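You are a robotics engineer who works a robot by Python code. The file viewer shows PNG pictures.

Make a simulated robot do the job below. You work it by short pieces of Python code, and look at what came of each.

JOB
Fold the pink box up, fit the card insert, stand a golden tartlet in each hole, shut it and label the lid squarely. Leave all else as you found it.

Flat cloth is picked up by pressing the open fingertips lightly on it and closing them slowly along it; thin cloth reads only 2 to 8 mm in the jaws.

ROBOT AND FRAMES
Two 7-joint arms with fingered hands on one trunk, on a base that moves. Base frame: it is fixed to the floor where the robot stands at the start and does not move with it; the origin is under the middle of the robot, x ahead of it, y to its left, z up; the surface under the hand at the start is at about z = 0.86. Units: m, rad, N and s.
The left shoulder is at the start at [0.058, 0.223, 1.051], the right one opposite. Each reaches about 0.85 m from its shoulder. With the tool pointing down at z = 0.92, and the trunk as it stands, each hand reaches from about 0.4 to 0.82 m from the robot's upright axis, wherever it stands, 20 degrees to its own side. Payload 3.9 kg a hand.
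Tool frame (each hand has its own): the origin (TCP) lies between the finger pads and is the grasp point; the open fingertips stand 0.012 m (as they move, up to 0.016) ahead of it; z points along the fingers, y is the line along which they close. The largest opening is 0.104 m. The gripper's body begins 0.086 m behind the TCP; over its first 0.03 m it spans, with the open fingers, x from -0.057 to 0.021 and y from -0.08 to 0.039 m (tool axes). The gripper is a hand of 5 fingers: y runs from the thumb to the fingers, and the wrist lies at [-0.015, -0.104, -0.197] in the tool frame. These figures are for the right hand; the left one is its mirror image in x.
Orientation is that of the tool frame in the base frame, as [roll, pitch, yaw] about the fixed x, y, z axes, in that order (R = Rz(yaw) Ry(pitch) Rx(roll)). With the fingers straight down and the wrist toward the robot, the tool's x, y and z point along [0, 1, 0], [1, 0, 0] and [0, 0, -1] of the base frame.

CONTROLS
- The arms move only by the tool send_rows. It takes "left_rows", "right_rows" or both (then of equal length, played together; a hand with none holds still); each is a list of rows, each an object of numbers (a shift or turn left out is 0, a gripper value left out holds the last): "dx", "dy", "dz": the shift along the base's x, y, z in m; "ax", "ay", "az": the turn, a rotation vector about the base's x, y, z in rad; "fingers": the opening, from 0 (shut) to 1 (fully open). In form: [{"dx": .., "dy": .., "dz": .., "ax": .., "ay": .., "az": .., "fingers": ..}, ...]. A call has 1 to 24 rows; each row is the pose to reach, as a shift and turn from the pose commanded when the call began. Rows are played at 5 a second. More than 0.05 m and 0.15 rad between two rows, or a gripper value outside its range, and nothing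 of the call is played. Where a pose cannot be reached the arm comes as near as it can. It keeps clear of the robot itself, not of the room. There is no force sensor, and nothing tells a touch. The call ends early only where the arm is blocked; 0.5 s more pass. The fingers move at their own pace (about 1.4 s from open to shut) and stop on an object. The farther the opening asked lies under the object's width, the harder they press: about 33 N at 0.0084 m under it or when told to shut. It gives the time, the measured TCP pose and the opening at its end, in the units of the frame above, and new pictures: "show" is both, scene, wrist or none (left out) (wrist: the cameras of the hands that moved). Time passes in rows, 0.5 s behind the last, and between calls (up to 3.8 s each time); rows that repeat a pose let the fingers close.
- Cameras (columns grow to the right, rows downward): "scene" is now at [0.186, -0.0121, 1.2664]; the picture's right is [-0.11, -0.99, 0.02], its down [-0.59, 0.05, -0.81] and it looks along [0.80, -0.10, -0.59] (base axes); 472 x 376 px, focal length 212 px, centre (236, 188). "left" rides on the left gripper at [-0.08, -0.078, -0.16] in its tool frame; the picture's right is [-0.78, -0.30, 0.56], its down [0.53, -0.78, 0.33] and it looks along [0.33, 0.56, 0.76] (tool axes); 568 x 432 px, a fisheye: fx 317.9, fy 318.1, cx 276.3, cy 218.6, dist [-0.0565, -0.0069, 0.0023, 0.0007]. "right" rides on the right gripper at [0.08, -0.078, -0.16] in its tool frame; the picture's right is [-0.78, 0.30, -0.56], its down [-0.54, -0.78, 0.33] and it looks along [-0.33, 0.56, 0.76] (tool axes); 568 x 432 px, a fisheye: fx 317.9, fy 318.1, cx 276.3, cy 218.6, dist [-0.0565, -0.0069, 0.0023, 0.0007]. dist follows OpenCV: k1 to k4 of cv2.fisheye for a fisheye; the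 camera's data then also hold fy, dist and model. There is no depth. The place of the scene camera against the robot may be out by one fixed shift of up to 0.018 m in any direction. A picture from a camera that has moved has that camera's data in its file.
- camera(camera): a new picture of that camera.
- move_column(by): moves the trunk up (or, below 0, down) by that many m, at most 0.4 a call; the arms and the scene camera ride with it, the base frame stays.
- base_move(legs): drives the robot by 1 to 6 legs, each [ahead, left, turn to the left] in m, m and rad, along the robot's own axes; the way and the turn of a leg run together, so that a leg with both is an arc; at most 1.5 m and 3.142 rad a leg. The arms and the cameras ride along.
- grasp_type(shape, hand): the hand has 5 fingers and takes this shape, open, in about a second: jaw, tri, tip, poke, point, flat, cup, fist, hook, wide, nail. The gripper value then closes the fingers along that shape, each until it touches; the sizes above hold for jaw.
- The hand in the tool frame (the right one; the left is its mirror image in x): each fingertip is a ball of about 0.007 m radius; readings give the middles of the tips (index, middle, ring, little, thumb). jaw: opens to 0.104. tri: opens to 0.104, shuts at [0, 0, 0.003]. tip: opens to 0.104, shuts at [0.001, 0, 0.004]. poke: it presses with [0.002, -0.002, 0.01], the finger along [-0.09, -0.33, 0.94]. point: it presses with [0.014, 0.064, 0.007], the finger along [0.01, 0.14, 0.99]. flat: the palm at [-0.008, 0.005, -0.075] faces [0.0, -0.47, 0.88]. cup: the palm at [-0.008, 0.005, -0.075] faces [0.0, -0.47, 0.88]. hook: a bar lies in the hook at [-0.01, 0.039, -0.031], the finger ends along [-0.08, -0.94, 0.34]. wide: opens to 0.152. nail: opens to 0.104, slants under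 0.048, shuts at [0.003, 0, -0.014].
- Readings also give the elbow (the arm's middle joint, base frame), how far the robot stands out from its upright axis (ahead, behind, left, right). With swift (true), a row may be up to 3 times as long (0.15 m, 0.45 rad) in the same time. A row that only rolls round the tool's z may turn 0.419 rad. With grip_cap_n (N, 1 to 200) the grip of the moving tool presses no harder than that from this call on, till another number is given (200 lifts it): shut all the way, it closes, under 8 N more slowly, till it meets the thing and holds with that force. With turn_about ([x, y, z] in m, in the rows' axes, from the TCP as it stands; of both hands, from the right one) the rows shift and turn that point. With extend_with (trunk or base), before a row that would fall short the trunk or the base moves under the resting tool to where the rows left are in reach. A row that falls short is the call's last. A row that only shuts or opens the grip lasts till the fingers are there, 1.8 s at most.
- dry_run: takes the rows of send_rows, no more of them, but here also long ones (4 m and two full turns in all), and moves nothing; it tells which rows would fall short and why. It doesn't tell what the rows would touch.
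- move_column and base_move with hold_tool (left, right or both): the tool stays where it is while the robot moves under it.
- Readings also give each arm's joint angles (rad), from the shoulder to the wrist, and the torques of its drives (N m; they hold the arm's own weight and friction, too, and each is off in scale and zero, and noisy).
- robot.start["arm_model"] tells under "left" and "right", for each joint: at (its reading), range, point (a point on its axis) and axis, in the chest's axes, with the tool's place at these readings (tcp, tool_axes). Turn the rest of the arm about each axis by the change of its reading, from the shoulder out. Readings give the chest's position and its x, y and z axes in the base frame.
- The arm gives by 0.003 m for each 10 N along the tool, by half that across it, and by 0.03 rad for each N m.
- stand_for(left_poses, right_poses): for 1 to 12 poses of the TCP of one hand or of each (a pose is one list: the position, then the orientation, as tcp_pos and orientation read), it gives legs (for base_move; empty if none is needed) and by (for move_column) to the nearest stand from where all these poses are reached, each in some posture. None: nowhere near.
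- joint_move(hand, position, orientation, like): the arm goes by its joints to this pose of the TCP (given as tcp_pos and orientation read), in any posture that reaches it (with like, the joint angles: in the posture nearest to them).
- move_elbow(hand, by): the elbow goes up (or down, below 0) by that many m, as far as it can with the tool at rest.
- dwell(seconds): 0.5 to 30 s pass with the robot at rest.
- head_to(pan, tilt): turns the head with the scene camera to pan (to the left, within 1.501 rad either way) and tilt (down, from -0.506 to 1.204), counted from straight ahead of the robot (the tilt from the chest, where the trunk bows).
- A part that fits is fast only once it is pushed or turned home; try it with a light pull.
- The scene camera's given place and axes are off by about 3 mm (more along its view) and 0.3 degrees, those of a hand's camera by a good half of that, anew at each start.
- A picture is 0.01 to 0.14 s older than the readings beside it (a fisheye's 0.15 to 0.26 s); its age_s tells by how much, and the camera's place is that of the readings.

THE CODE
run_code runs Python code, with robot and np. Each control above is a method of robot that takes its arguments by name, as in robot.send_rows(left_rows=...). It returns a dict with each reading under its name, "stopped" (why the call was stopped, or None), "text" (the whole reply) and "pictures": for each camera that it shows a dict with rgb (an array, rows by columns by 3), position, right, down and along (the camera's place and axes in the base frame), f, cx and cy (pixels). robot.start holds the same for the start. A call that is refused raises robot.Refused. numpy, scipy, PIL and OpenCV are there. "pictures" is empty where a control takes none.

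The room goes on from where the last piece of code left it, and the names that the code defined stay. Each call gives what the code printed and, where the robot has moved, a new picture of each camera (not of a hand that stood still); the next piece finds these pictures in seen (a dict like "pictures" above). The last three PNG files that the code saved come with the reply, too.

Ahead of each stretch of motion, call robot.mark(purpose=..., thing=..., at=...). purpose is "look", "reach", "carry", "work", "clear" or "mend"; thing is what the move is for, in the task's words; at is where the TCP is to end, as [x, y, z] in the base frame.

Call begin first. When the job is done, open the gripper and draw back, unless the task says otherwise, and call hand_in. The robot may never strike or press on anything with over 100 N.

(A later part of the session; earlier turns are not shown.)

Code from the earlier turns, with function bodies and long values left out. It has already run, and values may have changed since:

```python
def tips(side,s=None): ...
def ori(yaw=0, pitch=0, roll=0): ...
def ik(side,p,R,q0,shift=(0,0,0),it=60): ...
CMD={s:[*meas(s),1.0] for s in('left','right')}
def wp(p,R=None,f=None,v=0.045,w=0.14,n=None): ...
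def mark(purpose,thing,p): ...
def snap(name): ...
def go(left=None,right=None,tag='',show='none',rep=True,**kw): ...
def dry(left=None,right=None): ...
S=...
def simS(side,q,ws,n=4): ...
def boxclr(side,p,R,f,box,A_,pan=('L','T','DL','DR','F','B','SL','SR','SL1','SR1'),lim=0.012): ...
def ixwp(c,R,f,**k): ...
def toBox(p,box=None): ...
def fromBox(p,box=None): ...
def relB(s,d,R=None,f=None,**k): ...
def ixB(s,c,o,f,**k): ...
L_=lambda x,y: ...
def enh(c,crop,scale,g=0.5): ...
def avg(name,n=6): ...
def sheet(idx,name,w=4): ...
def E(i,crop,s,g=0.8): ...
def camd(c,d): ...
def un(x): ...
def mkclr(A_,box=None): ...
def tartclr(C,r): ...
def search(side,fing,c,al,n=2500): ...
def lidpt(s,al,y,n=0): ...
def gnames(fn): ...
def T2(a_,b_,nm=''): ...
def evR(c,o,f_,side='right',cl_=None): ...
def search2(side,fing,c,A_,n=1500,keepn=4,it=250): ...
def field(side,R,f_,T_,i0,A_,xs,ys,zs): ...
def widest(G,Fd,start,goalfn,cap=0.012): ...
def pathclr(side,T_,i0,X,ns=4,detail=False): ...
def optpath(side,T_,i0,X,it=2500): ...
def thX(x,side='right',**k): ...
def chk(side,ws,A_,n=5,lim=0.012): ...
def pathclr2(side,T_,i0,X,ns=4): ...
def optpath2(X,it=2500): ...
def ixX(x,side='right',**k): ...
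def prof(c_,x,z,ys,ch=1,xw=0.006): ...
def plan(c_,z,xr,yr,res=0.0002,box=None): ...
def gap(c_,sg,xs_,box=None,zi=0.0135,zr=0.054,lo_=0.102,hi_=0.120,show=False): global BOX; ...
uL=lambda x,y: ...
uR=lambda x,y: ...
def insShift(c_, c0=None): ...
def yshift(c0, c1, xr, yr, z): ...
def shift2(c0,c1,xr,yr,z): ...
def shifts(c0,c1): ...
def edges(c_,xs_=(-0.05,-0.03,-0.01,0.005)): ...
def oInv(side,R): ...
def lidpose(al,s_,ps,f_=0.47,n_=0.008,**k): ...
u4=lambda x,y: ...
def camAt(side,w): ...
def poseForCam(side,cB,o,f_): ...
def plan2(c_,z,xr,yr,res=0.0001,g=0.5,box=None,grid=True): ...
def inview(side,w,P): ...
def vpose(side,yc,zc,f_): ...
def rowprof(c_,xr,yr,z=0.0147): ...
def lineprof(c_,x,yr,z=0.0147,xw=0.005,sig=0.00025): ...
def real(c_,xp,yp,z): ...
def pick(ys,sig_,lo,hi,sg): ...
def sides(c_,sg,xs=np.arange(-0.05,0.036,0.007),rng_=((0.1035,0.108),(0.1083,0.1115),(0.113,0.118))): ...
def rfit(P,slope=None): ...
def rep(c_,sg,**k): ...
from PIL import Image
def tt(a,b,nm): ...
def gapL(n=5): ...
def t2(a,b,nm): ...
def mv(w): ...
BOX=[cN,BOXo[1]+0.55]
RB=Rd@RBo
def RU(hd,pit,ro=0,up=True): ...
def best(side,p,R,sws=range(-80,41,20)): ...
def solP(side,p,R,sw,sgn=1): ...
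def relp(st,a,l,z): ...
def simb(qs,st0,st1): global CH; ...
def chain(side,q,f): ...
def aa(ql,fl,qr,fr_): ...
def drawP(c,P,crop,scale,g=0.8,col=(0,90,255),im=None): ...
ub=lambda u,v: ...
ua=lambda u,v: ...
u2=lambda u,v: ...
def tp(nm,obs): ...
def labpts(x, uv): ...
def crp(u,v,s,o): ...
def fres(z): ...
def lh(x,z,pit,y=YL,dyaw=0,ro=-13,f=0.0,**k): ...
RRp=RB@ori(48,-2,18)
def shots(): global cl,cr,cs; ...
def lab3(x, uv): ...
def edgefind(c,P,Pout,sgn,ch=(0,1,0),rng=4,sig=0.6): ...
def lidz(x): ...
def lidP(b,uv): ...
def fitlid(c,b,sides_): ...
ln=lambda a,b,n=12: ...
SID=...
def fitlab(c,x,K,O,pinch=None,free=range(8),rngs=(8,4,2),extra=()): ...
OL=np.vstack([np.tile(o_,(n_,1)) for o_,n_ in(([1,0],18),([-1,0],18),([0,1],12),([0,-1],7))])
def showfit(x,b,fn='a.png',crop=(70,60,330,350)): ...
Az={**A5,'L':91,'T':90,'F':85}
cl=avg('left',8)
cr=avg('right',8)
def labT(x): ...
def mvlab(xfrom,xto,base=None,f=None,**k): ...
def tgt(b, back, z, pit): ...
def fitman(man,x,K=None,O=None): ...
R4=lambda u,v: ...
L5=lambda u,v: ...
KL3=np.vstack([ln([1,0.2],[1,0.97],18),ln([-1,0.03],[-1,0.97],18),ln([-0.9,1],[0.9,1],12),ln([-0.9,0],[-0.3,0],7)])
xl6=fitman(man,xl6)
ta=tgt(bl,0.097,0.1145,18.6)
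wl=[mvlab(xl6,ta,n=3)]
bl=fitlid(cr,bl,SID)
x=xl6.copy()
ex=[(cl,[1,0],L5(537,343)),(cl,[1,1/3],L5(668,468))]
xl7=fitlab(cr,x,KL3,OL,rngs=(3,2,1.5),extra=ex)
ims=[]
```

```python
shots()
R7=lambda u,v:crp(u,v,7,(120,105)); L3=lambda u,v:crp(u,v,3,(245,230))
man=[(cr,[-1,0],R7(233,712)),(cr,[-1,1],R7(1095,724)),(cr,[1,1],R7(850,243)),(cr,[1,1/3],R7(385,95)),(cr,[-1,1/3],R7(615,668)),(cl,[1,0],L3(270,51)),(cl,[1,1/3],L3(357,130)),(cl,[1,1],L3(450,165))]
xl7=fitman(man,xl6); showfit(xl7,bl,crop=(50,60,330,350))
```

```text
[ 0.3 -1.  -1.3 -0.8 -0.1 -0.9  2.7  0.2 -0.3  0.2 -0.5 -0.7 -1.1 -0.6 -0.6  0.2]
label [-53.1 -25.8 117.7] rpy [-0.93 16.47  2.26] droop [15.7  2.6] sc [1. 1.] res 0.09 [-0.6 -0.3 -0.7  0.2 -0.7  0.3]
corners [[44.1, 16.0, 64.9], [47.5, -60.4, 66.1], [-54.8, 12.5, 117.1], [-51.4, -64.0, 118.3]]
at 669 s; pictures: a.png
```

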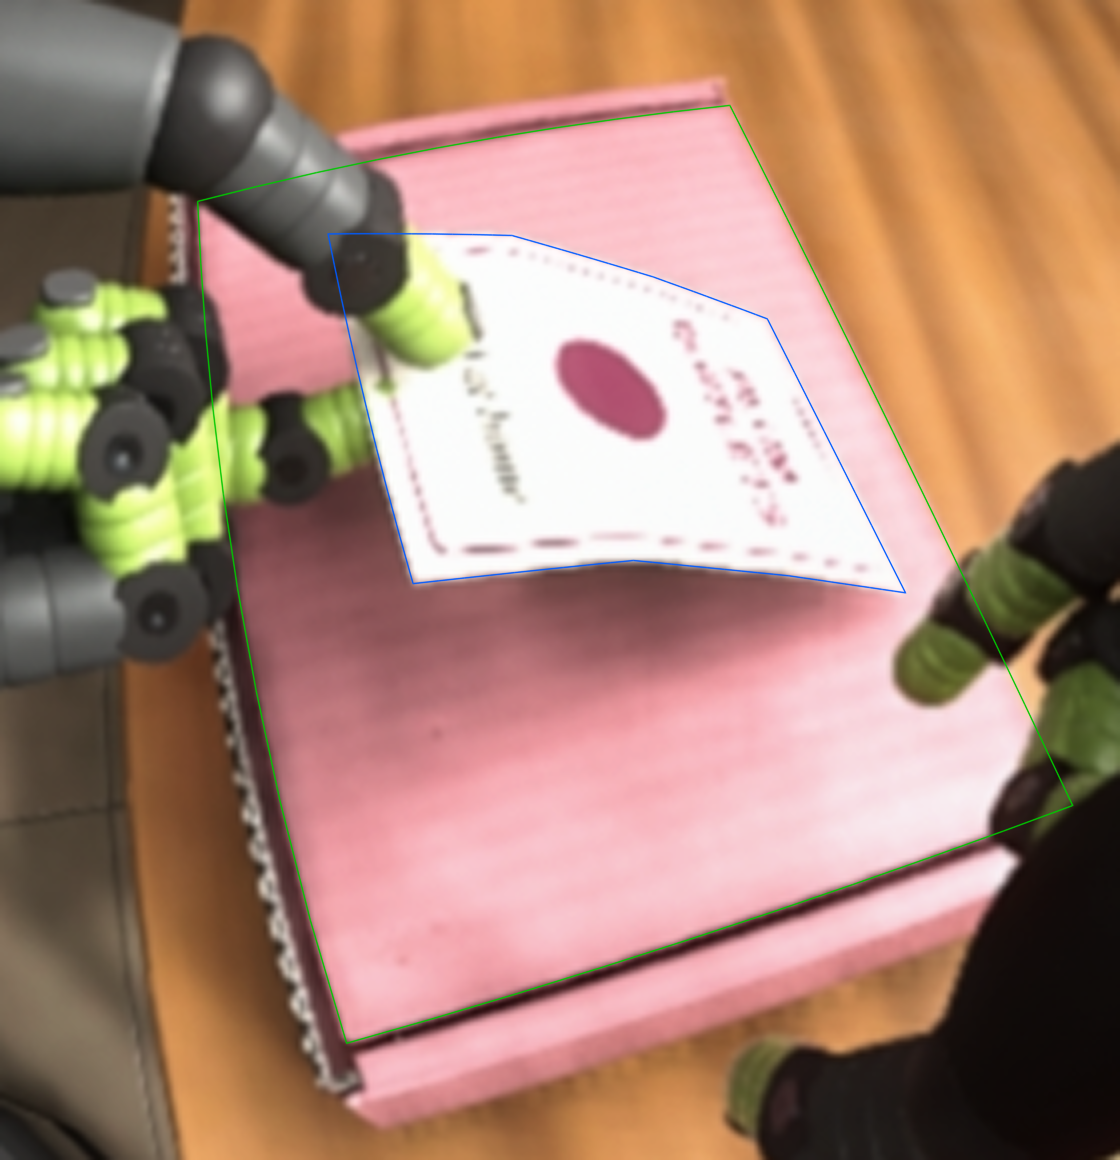

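```python
xf=np.r_[-0.053,-0.0255,0.1165,np.radians([-0.6,17.8,2.1])]
ts=[tgt(bl,0.098,0.1095,18.0),tgt(bl,0.1036,0.0985,23),tgt(bl,0.107,0.0865,27),tgt(bl,0.108,0.0745,30)]
BASE=list(CMD['left']); wl=[mvlab(xf,t,n=2) for t in ts]
BOXs=[fromBox([-0.0094,-0.003,0])[:2],BOX[1]+1.0]
qL=np.array(S['left_joint angles']); qR=np.array(S['right_joint angles']); o=simS('left',qL,wl); print(o)
print(boxclr('left',wl[-1]['p'],wl[-1]['R'],0.06,BOXs,Az), toBox(wl[-1]['p']))
for xp in(0.026,-0.008):
    wpin=ixwp(fromBox([xp,-0.0235,0.061]),RRp,0.6); o2=simS('right',qR,[wpin]); print(o2,aa(o[0],0.14,o2[0],0.6),aa(o[0],0.4,o2[0],0.6))
print(aa(o[0],0.14,qR,0.6),dry(left=wl))
```

```text
(array([ 1.1247,  0.1794, -1.2041,  1.1684, -2.0546,  1.4141,  0.7817]), {}, 0.58, 0.0, 1.41, -27)
{'idx-L': 7.1, 'idx-T': 11.3, 'idx-F': 10.0} [-0.0562 -0.0246  0.0767]
(array([ 1.1435,  0.2089, -1.1311,  0.7594,  1.4433, -0.9212, -0.1574]), {}, 0.61, 0.0, -0.92, -27) 0.02 0.02
(array([ 1.0971,  0.3088, -1.1739,  1.0176,  1.3583, -0.9043,  0.0369]), {}, 0.71, 0.0, -0.9, -24) 0.005 0.005
left every row is in reach
0.073 True
at 669 s; pictures: scene
```

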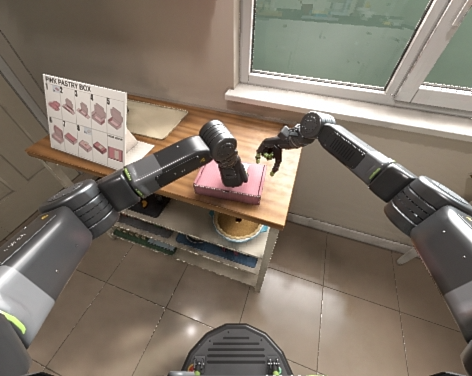

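```python
mark('mend','label',wl[-1]['p'])
go(left=wl,tag='labelDown2')
shots(); shots()
bl=fitlid(cr,bl,SID)
x=np.r_[ts[-1],np.radians([-28,-1]),1,1]; xl8=fitlab(cr,x,KL3,OL,rngs=(3,2,1.5)); showfit(xl8,bl,crop=(50,60,330,350))
im=plan(cl,0.0545,(-0.10,0.08),(-0.13,0.13),0.00025); Image.fromarray(((im/255.)**2.2*255).astype(np.uint8)).save('b.png')
print('target far edge mid',(tgt(bl,0,0,0)[:2]*1000).round(1),'yaw',np.degrees(bl[2]).round(2))
qL=np.array(S['left_joint angles'])
qLo=ik('left',CMD['left'][0]-0.016*CMD['left'][1][:,1],CMD['left'][1],qL)[0]
for th in(48,55,62,70):
  for ro in(12,20,28):
    o_=[]
    for xp in(0.026,-0.008):
        w=ixwp(fromBox([xp,-0.0235,0.058]),RB@ori(th,-1,ro),0.6); s_=solP('right',w['p'],w['R'],-26,-1)
        o_.append((round(float(s_[1][3]),2),aa(qL,0.14,s_[1],0.6),aa(qLo,0.4,s_[1],0.6)) if s_ else None)
    print(th,ro,o_)
```

```text
labelDown2 rows 8 t 671.0
left tcp [0.0719 0.1962 0.9375] meas-cmd mm [-0.2  0.7 -0.4] rot deg [ 0.1 -0.2 -0.2] w 0.0156 q [1.122, 0.188, -1.208, 1.19, -2.059, 1.415, 0.792] elbow [-0.27  0.35  1.14]
   tips [[0.0668, 0.1957, 0.9298], [0.0333, 0.1882, 0.9811], [0.0328, 0.1714, 0.9903], [0.0326, 0.16, 0.9967], [0.081, 0.2006, 0.9444]]
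lid c [-9.5 -4.7] yaw 1.24 half [ 76.2 107.9] res 0.12
label [-64.2 -26.9  77.2] rpy [-0.3  24.06  1.42] droop [-16.8  -7.7] sc [1. 1.] res 0.08 []
corners [[44.2, 14.2, 57.1], [46.3, -62.3, 57.5], [-65.2, 11.4, 77.0], [-63.1, -65.1, 77.4]]
target far edge mid [ 44.4 -23.2] yaw 1.24
48 12 [(0.87, 0.003, -0.003), (1.1, -0.008, -0.007)]
48 20 [(0.74, 0.029, 0.022), (1.01, 0.013, 0.011)]
48 28 [(0.56, 0.052, 0.048), (0.89, 0.031, 0.018)]
55 12 [(0.74, 0.017, 0.012), (1.01, 0.004, 0.004)]
55 20 [(0.53, 0.042, 0.036), (0.87, 0.025, 0.012)]
55 28 [None, (0.7, 0.031, 0.017)]
62 12 [(0.56, 0.031, 0.026), (0.89, 0.017, 0.007)]
62 20 [None, (0.7, 0.03, 0.012)]
62 28 [None, (0.4, 0.031, 0.017)]
70 12 [None, (0.71, 0.026, 0.006)]
70 20 [None, (0.37, 0.029, 0.011)]
70 28 [None, None]
at 671 s; pictures: scene, left, a.png, b.png
```

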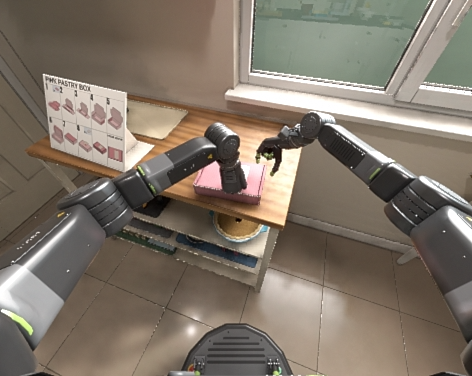

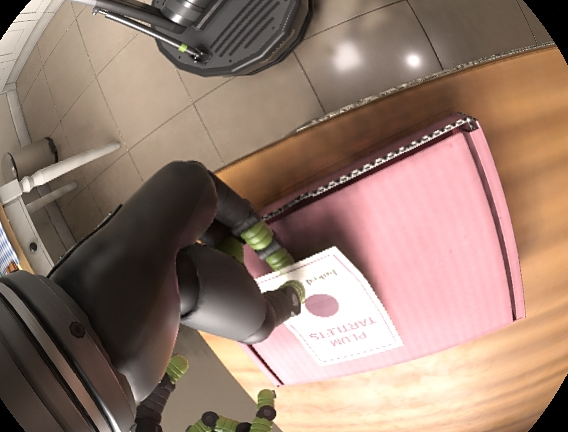

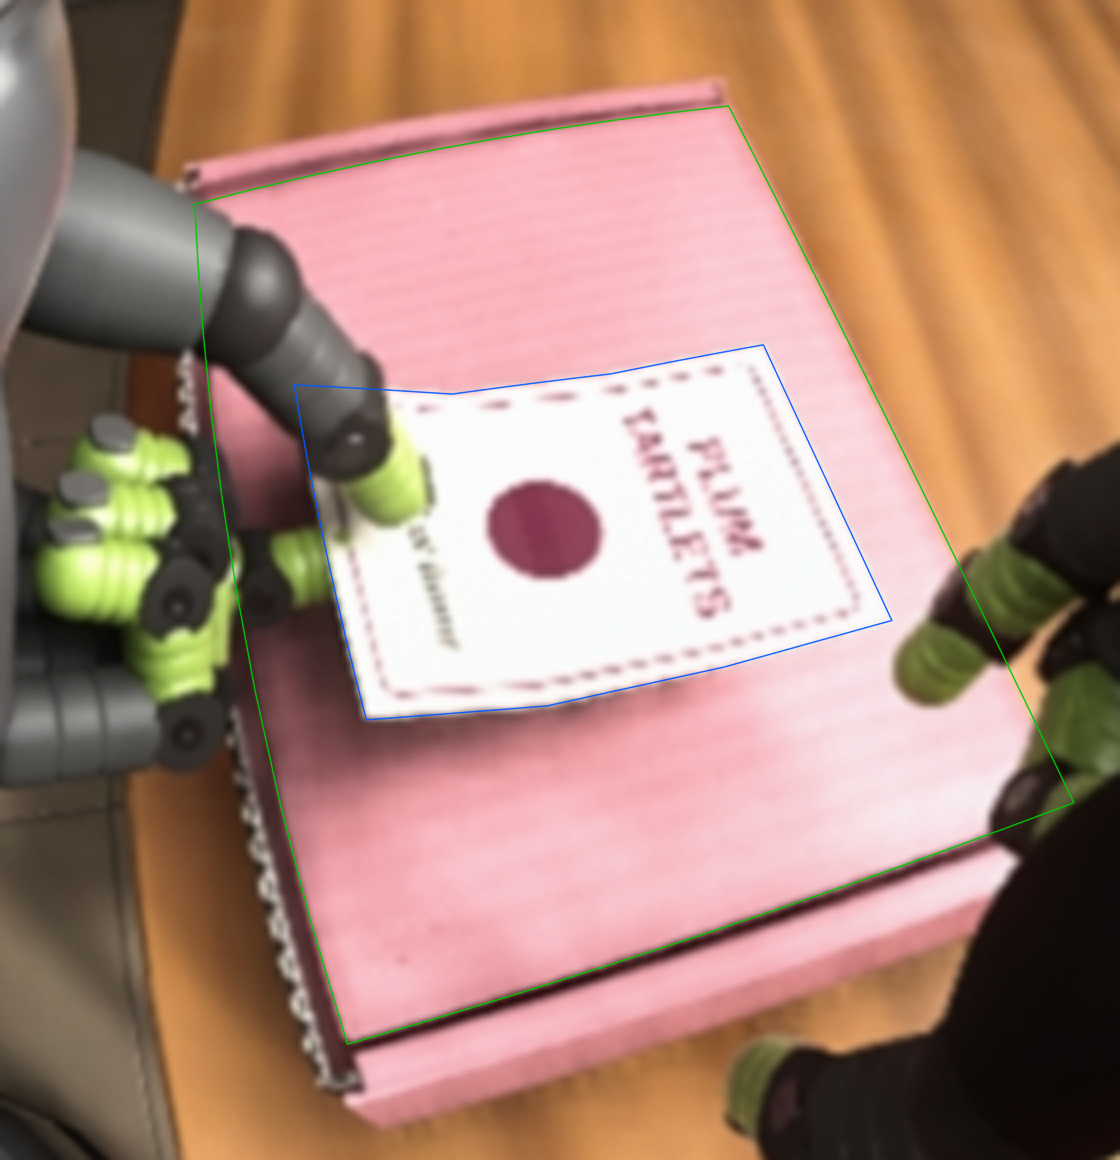

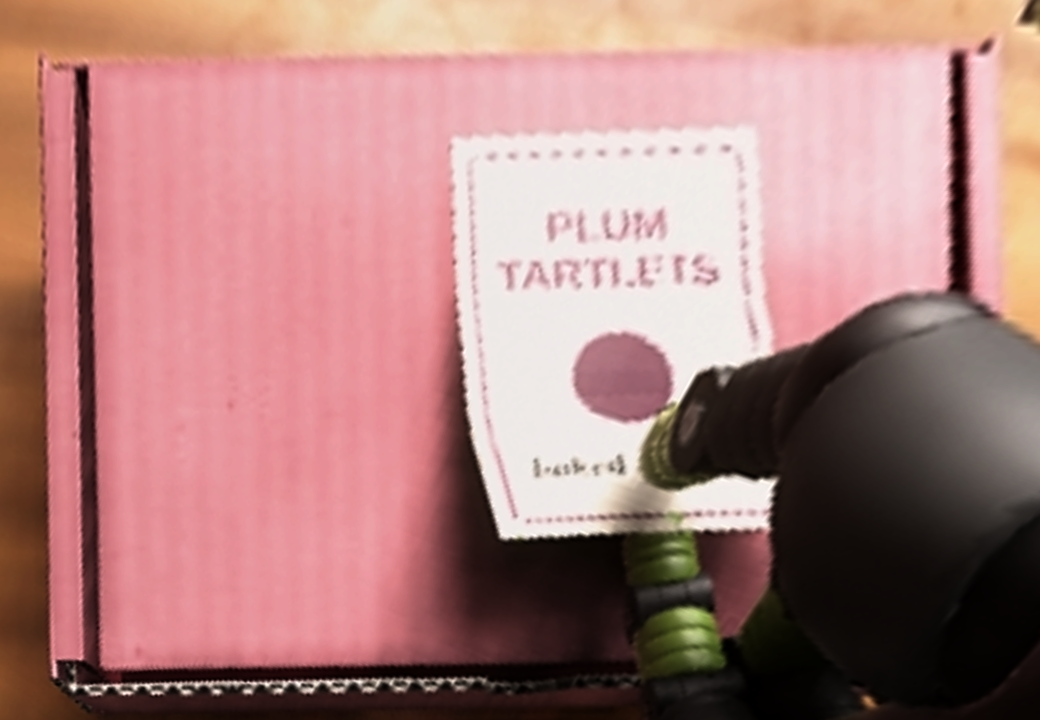

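```python
RRq=RB@ori(48,-1,26)
def rp(x,y,z,R=None,f=0.6,**k): return ixwp(fromBox([x,y,z]),RRq if R is None else R,f,**k)
pL,RL_,fL=CMD['left']
wl=[wp(pL+RB@[0.0003,0,-0.0035],RL_,None,n=3)]
wr=[rp(0.028,-0.04,0.085,n=3),rp(0.026,-0.0235,0.069,n=2),rp(0.026,-0.0235,0.054,n=4),rp(0.026,-0.0235,0.054,n=1)]
print(dry(left=wl,right=wr))
mark('work','label',wr[-1]['p'])
go(left=wl,right=wr,tag='pinLabel2')
print([toBox(t).round(4) for t in tips('right')[[0,4]]],[toBox(t).round(4) for t in tips('left')[[0,4]]])
shots(); shots()
def planL(fn='b.png',c=None,z=0.0545):
    im=plan(c or cl,z,(-0.10,0.08),(-0.13,0.13),0.00025); Image.fromarray(((im/255.)**2.2*255).astype(np.uint8)).save(fn)
planL(); Image.fromarray(enh(cr,(90,140,330,360),5,1.6)).save('a.png')
```

```text
left every row is in reach
right every row is in reach
True
pinLabel2 rows 10 t 674.2
left tcp [0.0693 0.1965 0.9336] meas-cmd mm [-3.1  1.  -0.8] rot deg [ 0.2 -0.2 -0.1] w 0.0132 q [1.117, 0.187, -1.21, 1.176, -2.059, 1.405, 0.782] elbow [-0.27  0.35  1.14]
   tips [[0.065, 0.1954, 0.9243], [0.0307, 0.1884, 0.9772], [0.0302, 0.1716, 0.9864], [0.0301, 0.1602, 0.9927], [0.0783, 0.2009, 0.9405]]
right tcp [0.1365 0.1736 0.9272] meas-cmd mm [3.7 1.5 7.8] rot deg [ 1.4 -0.2  0.1] w 0.0607 q [1.124, 0.161, -0.998, 0.579, 1.593, -0.96, -0.363] elbow [-0.09 -0.14  1.15]
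   tips [[0.1573, 0.203, 0.924], [0.1569, 0.1518, 0.9658], [0.1698, 0.1398, 0.9647], [0.1802, 0.1312, 0.9657], [0.1121, 0.1428, 0.9245]]
[array([ 0.0293, -0.0241,  0.0628]), array([-0.0207, -0.0804,  0.0633])] [array([-0.0633, -0.024 ,  0.0631]), array([-0.0496, -0.0197,  0.0793])]
at 674 s; pictures: scene, right, left, b.png, a.png
```

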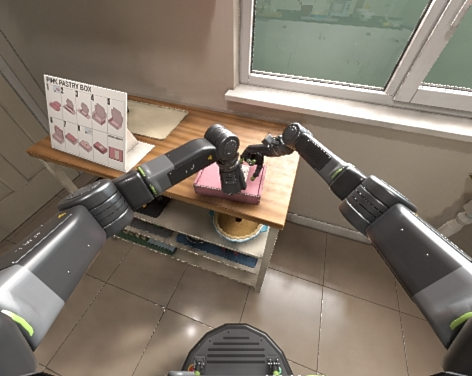

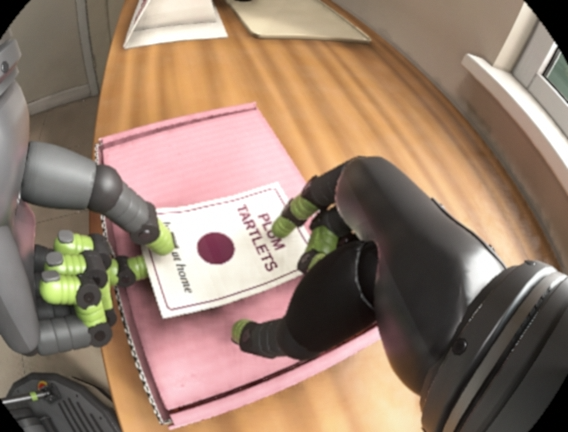

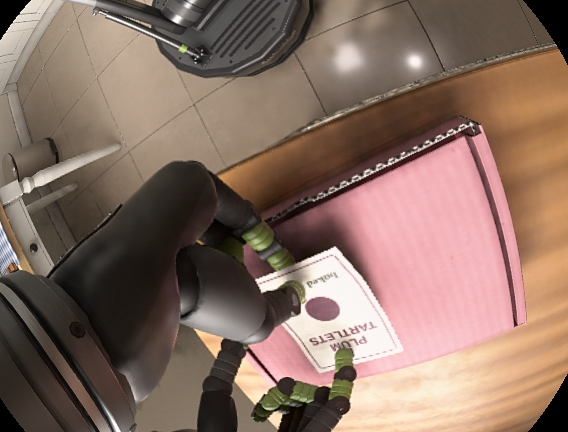

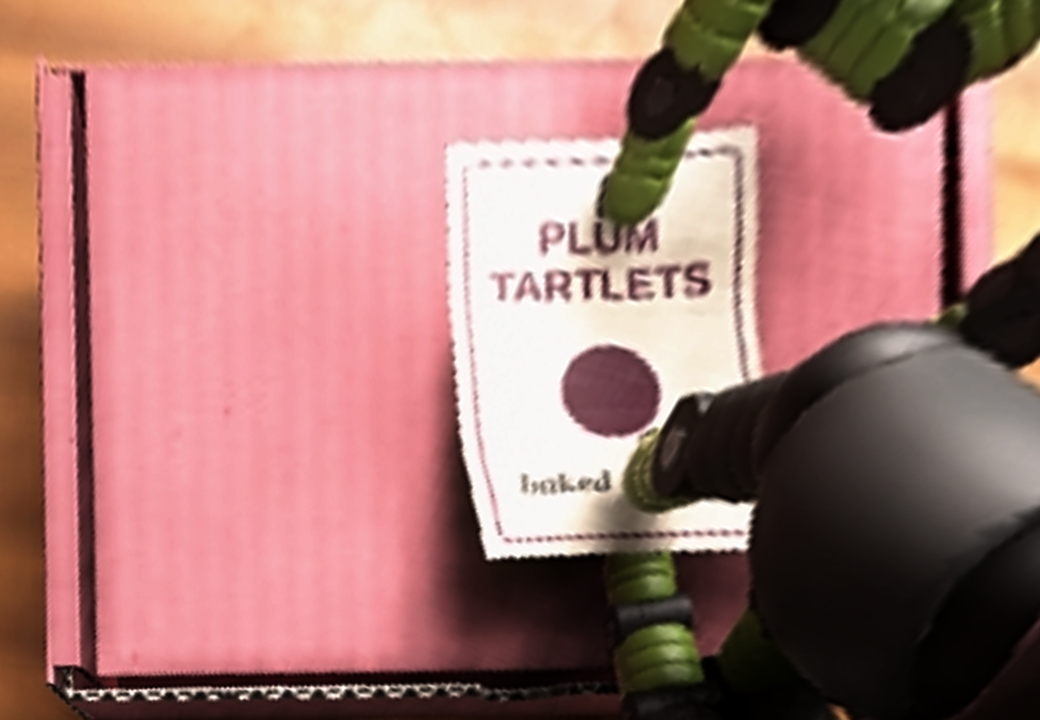

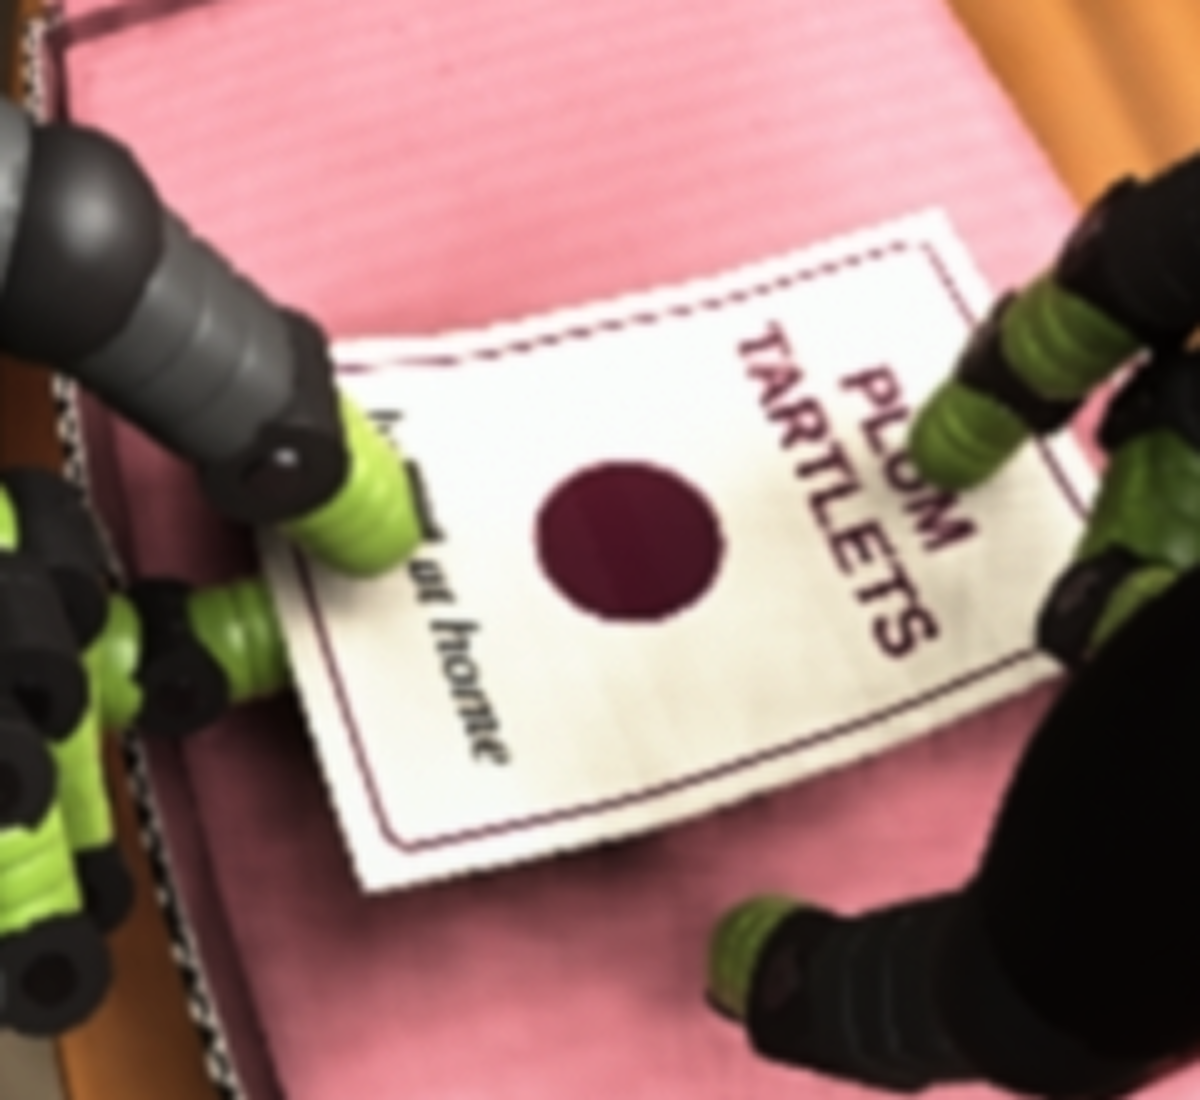

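```python
pL,RL_,fL=CMD['left']
wl=[wp(pL-0.014*RL_[:,1]+[0,0,0.002],RL_,0.36,n=5)]
mark('clear','label',wl[-1]['p'])
go(left=wl,tag='openLabel')
print([toBox(t).round(4) for t in tips('right')[[0,4]]],[toBox(t).round(4) for t in tips('left')[[0,4]]],S['left_fingertips'])
shots(); shots(); planL(); Image.fromarray(enh(cr,(90,140,330,360),5,1.6)).save('a.png')
```

```text
openLabel rows 5 t 676.2
left tcp [0.0815 0.201  0.9444] meas-cmd mm [-0.2  1.6 -1.7] rot deg [ 0.2 -0.2  0. ] w 0.0385 q [1.147, 0.164, -1.201, 1.115, -2.044, 1.41, 0.747] elbow [-0.26  0.34  1.15]
   tips [[0.0674, 0.1944, 0.9231], [0.0522, 0.192, 0.9817], [0.0519, 0.1763, 0.9912], [0.0496, 0.1664, 1.0003], [0.1012, 0.2082, 0.9608]]
[array([ 0.0298, -0.0204,  0.0627]), array([-0.0212, -0.0806,  0.063 ])] [array([-0.061 , -0.0253,  0.0619]), array([-0.0262, -0.0143,  0.0996])] [[-0.0003, 0.026, 0.0044], [0.0088, -0.0042, -0.0473], [0.0255, -0.0064, -0.0546], [0.0361, -0.0086, -0.0629], [0.0, -0.0265, 0.003]]
at 676 s; pictures: scene, right, left, b.png, a.png
```

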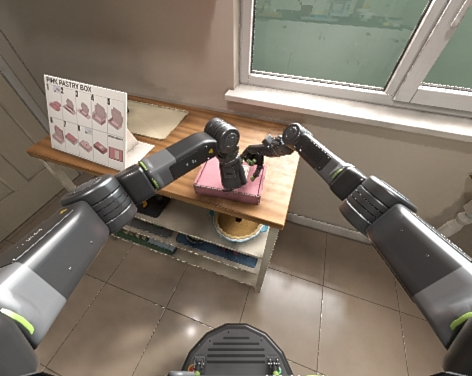

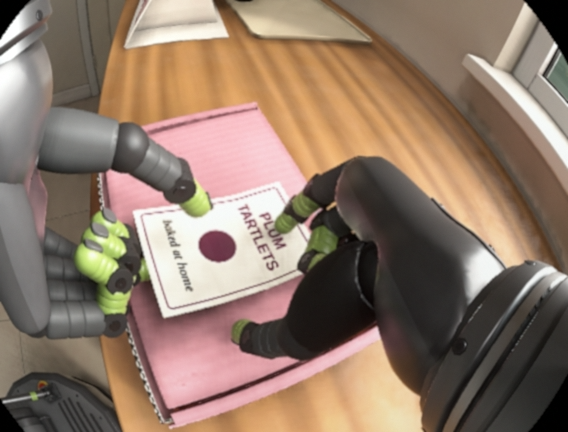

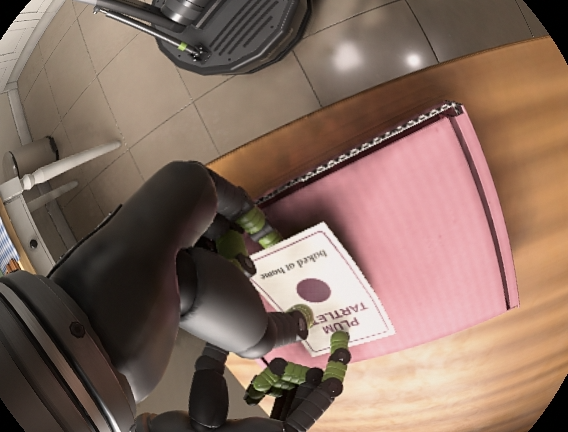

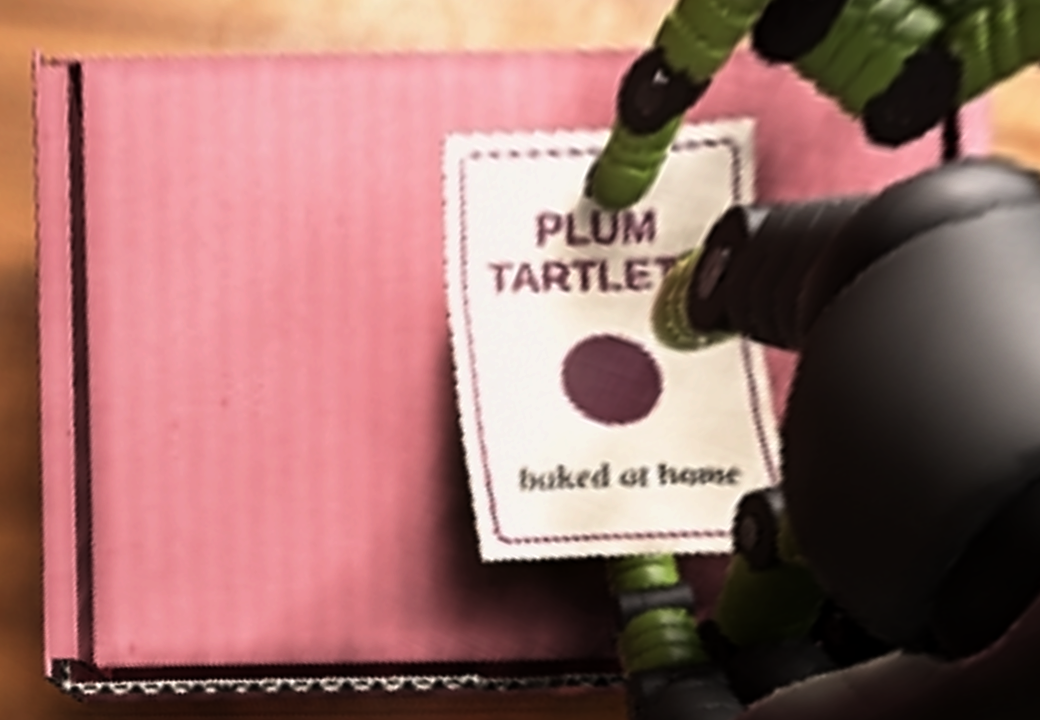

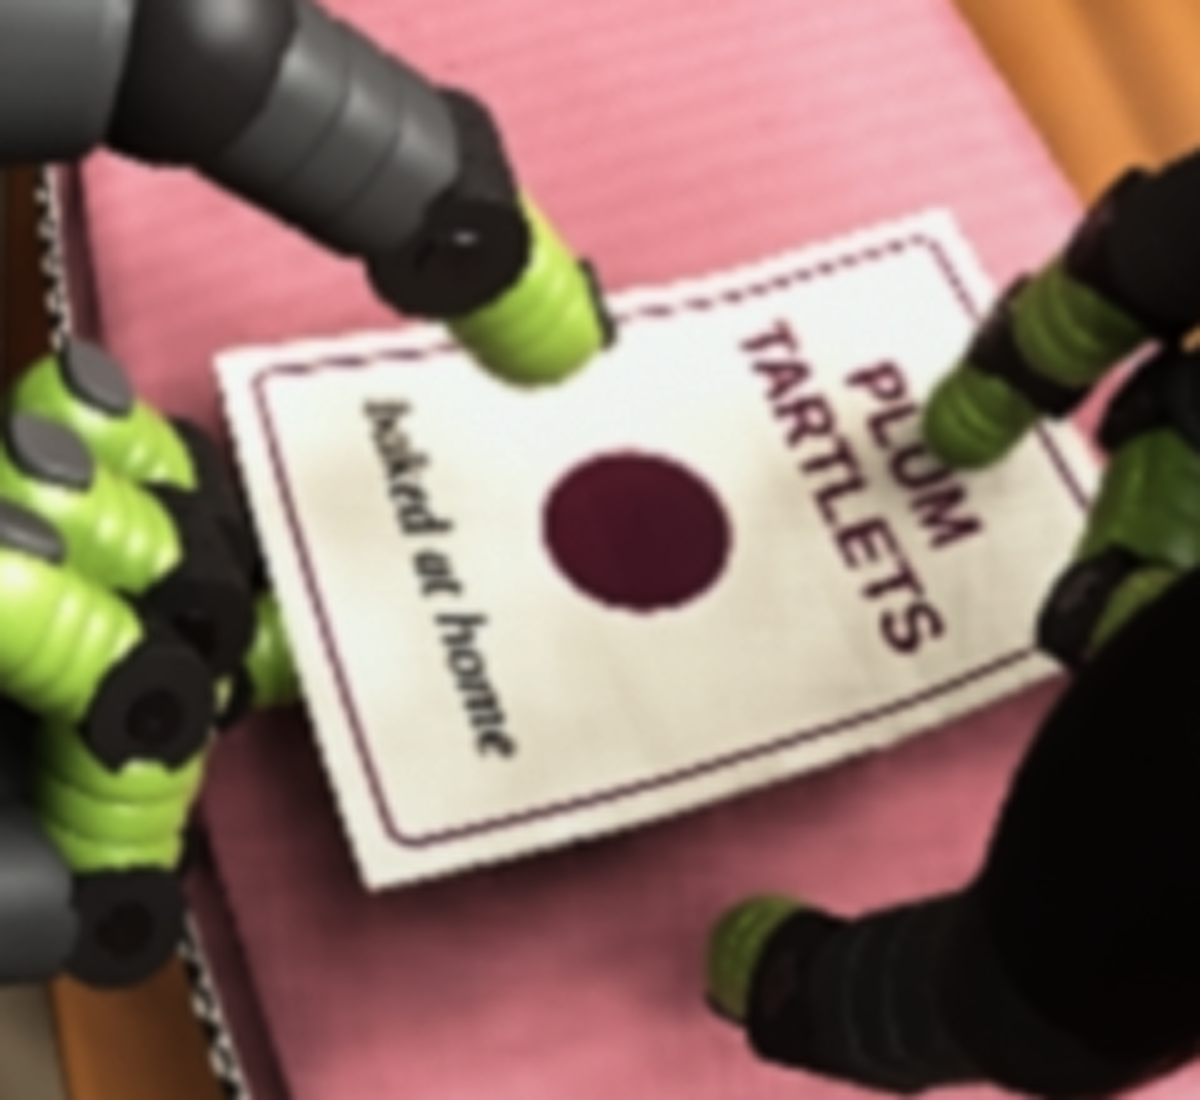

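```python
cr0=cr; pL,RL_,fL=CMD['left']
wl=[wp(pL+RB@[-0.008,0,0.0035],RL_,0.36,n=4)]
mark('clear','label',wl[-1]['p'])
go(left=wl,tag='slideOut1')
print([toBox(t).round(4) for t in tips('right')[[0,4]]],[toBox(t).round(4) for t in tips('left')[[0,4]]],S['left_fingertips'])
shots(); shots(); planL(); Image.fromarray(enh(cr,(90,140,330,360),5,1.6)).save('a.png')
```

```text
slideOut1 rows 4 t 677.5
left tcp [0.0739 0.2004 0.948 ] meas-cmd mm [ 0.2  1.8 -1.6] rot deg [ 0.2 -0.3 -0.1] w 0.0385 q [1.143, 0.185, -1.201, 1.169, -2.044, 1.426, 0.775] elbow [-0.26  0.35  1.15]
   tips [[0.0598, 0.1939, 0.9267], [0.0445, 0.1916, 0.9853], [0.0442, 0.1758, 0.9947], [0.0419, 0.166, 1.0039], [0.0936, 0.2077, 0.9645]]
[array([ 0.0306, -0.0213,  0.0619]), array([-0.0205, -0.0802,  0.0631])] [array([-0.0686, -0.0252,  0.0655]), array([-0.0338, -0.0142,  0.1033])] [[-0.0003, 0.026, 0.0044], [0.0088, -0.0042, -0.0473], [0.0255, -0.0064, -0.0546], [0.0361, -0.0086, -0.0629], [0.0, -0.0265, 0.003]]
at 677 s; pictures: scene, left, b.png, a.png
```

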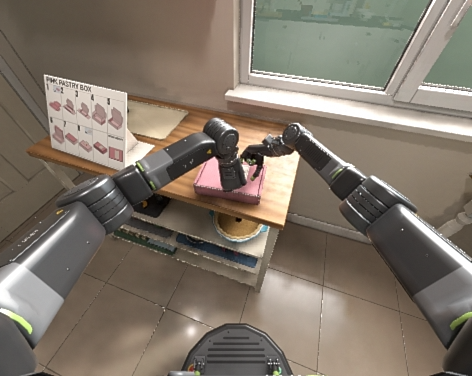

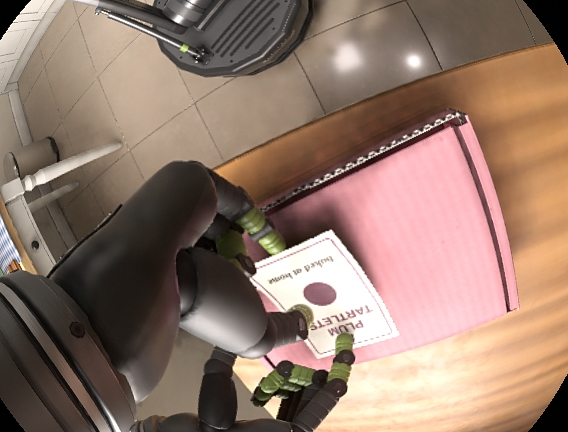

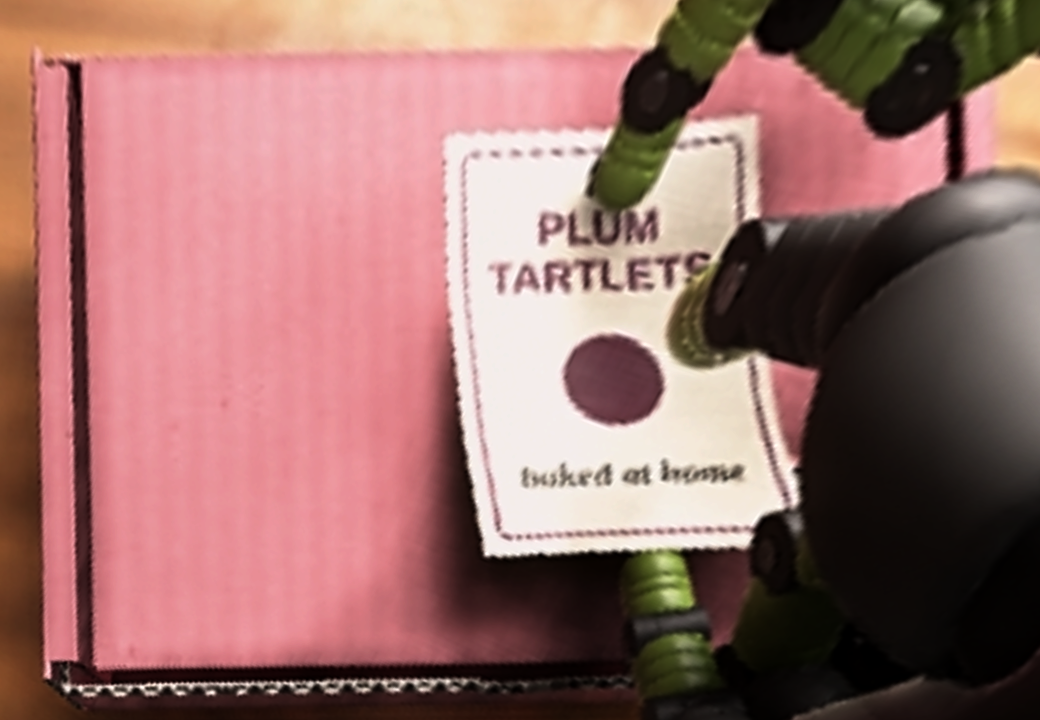

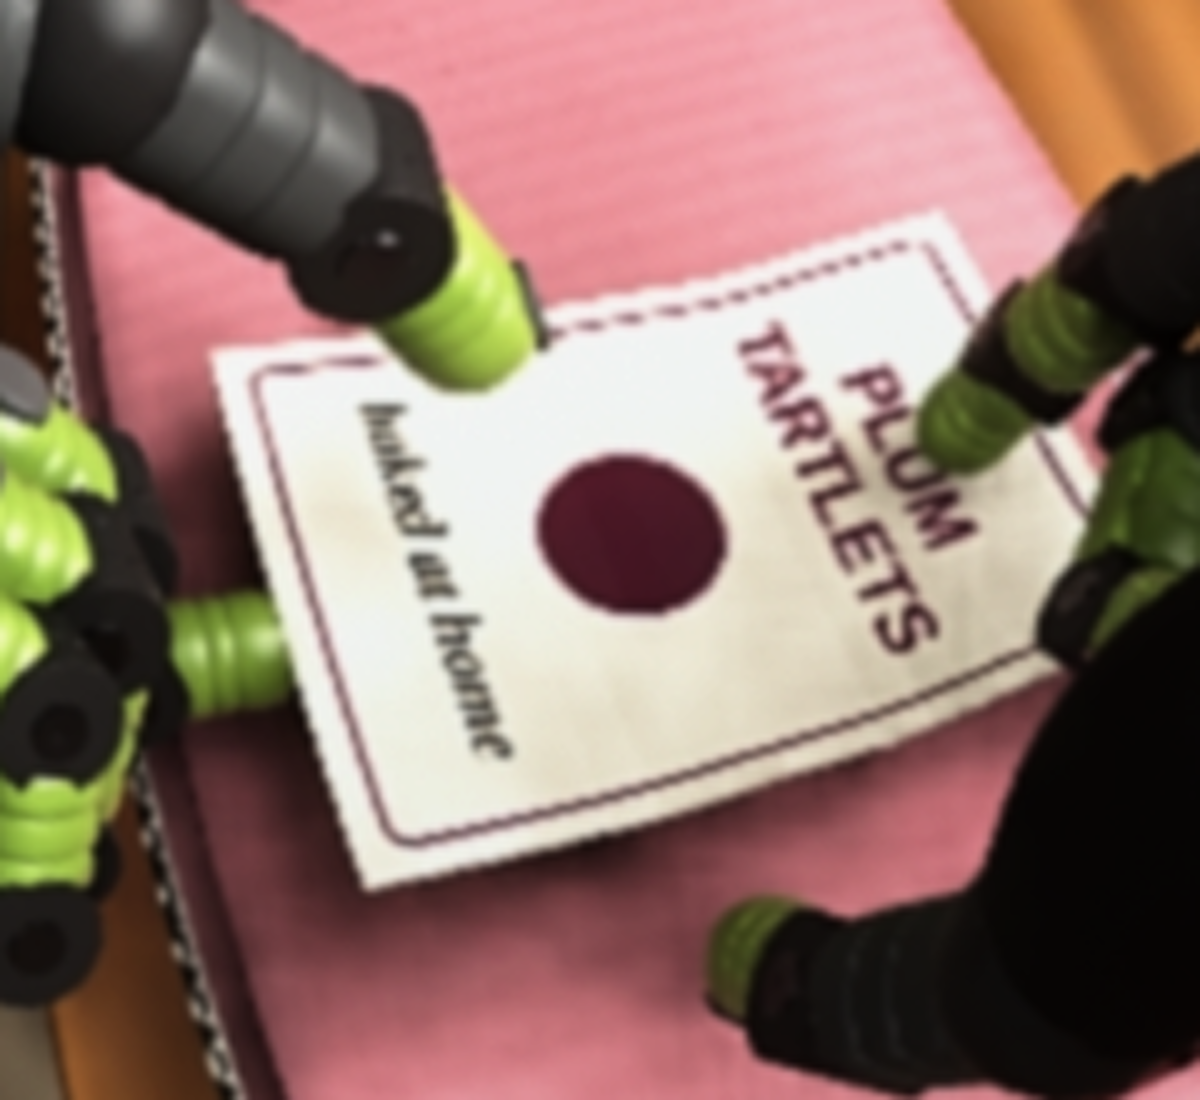

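```python
pL,RL_,fL=CMD['left']
wl=[wp(pL+RB@[-0.02,0,0.003],RL_,0.36,n=2),wp(pL+RB@[-0.05,0.012,0.012],RL_,0.36,n=2),wp(pL+RB@[-0.085,0.06,0.025],RU(BOX[1]-8,34,-13),0.36,n=3)]
print(dry(left=wl))
mark('clear','label',wl[-1]['p'])
go(left=wl,tag='slideOut2')
shots(); shots(); planL(); Image.fromarray(enh(cr,(90,140,330,360),5,1.6)).save('a.png'); Image.fromarray(enh(cl,(180,220,400,380),6,1.6)).save('c.png')
```

```text
left every row is in reach
True
slideOut2 rows 7 t 679.3
left tcp [-0.0156  0.2539  0.9733] meas-cmd mm [ 0.2  2.4 -1.3] rot deg [ 0.2 -0.5  0. ] w 0.0385 q [1.014, 0.6, -1.175, 1.784, -2.112, 1.356, 0.827] elbow [-0.36  0.45  1.14]
   tips [[-0.0263, 0.249, 0.9497], [-0.0521, 0.2482, 1.0045], [-0.0558, 0.2326, 1.0134], [-0.0608, 0.223, 1.0217], [0.0014, 0.2588, 0.9932]]
at 679 s; pictures: scene, left, b.png, a.png, c.png
```

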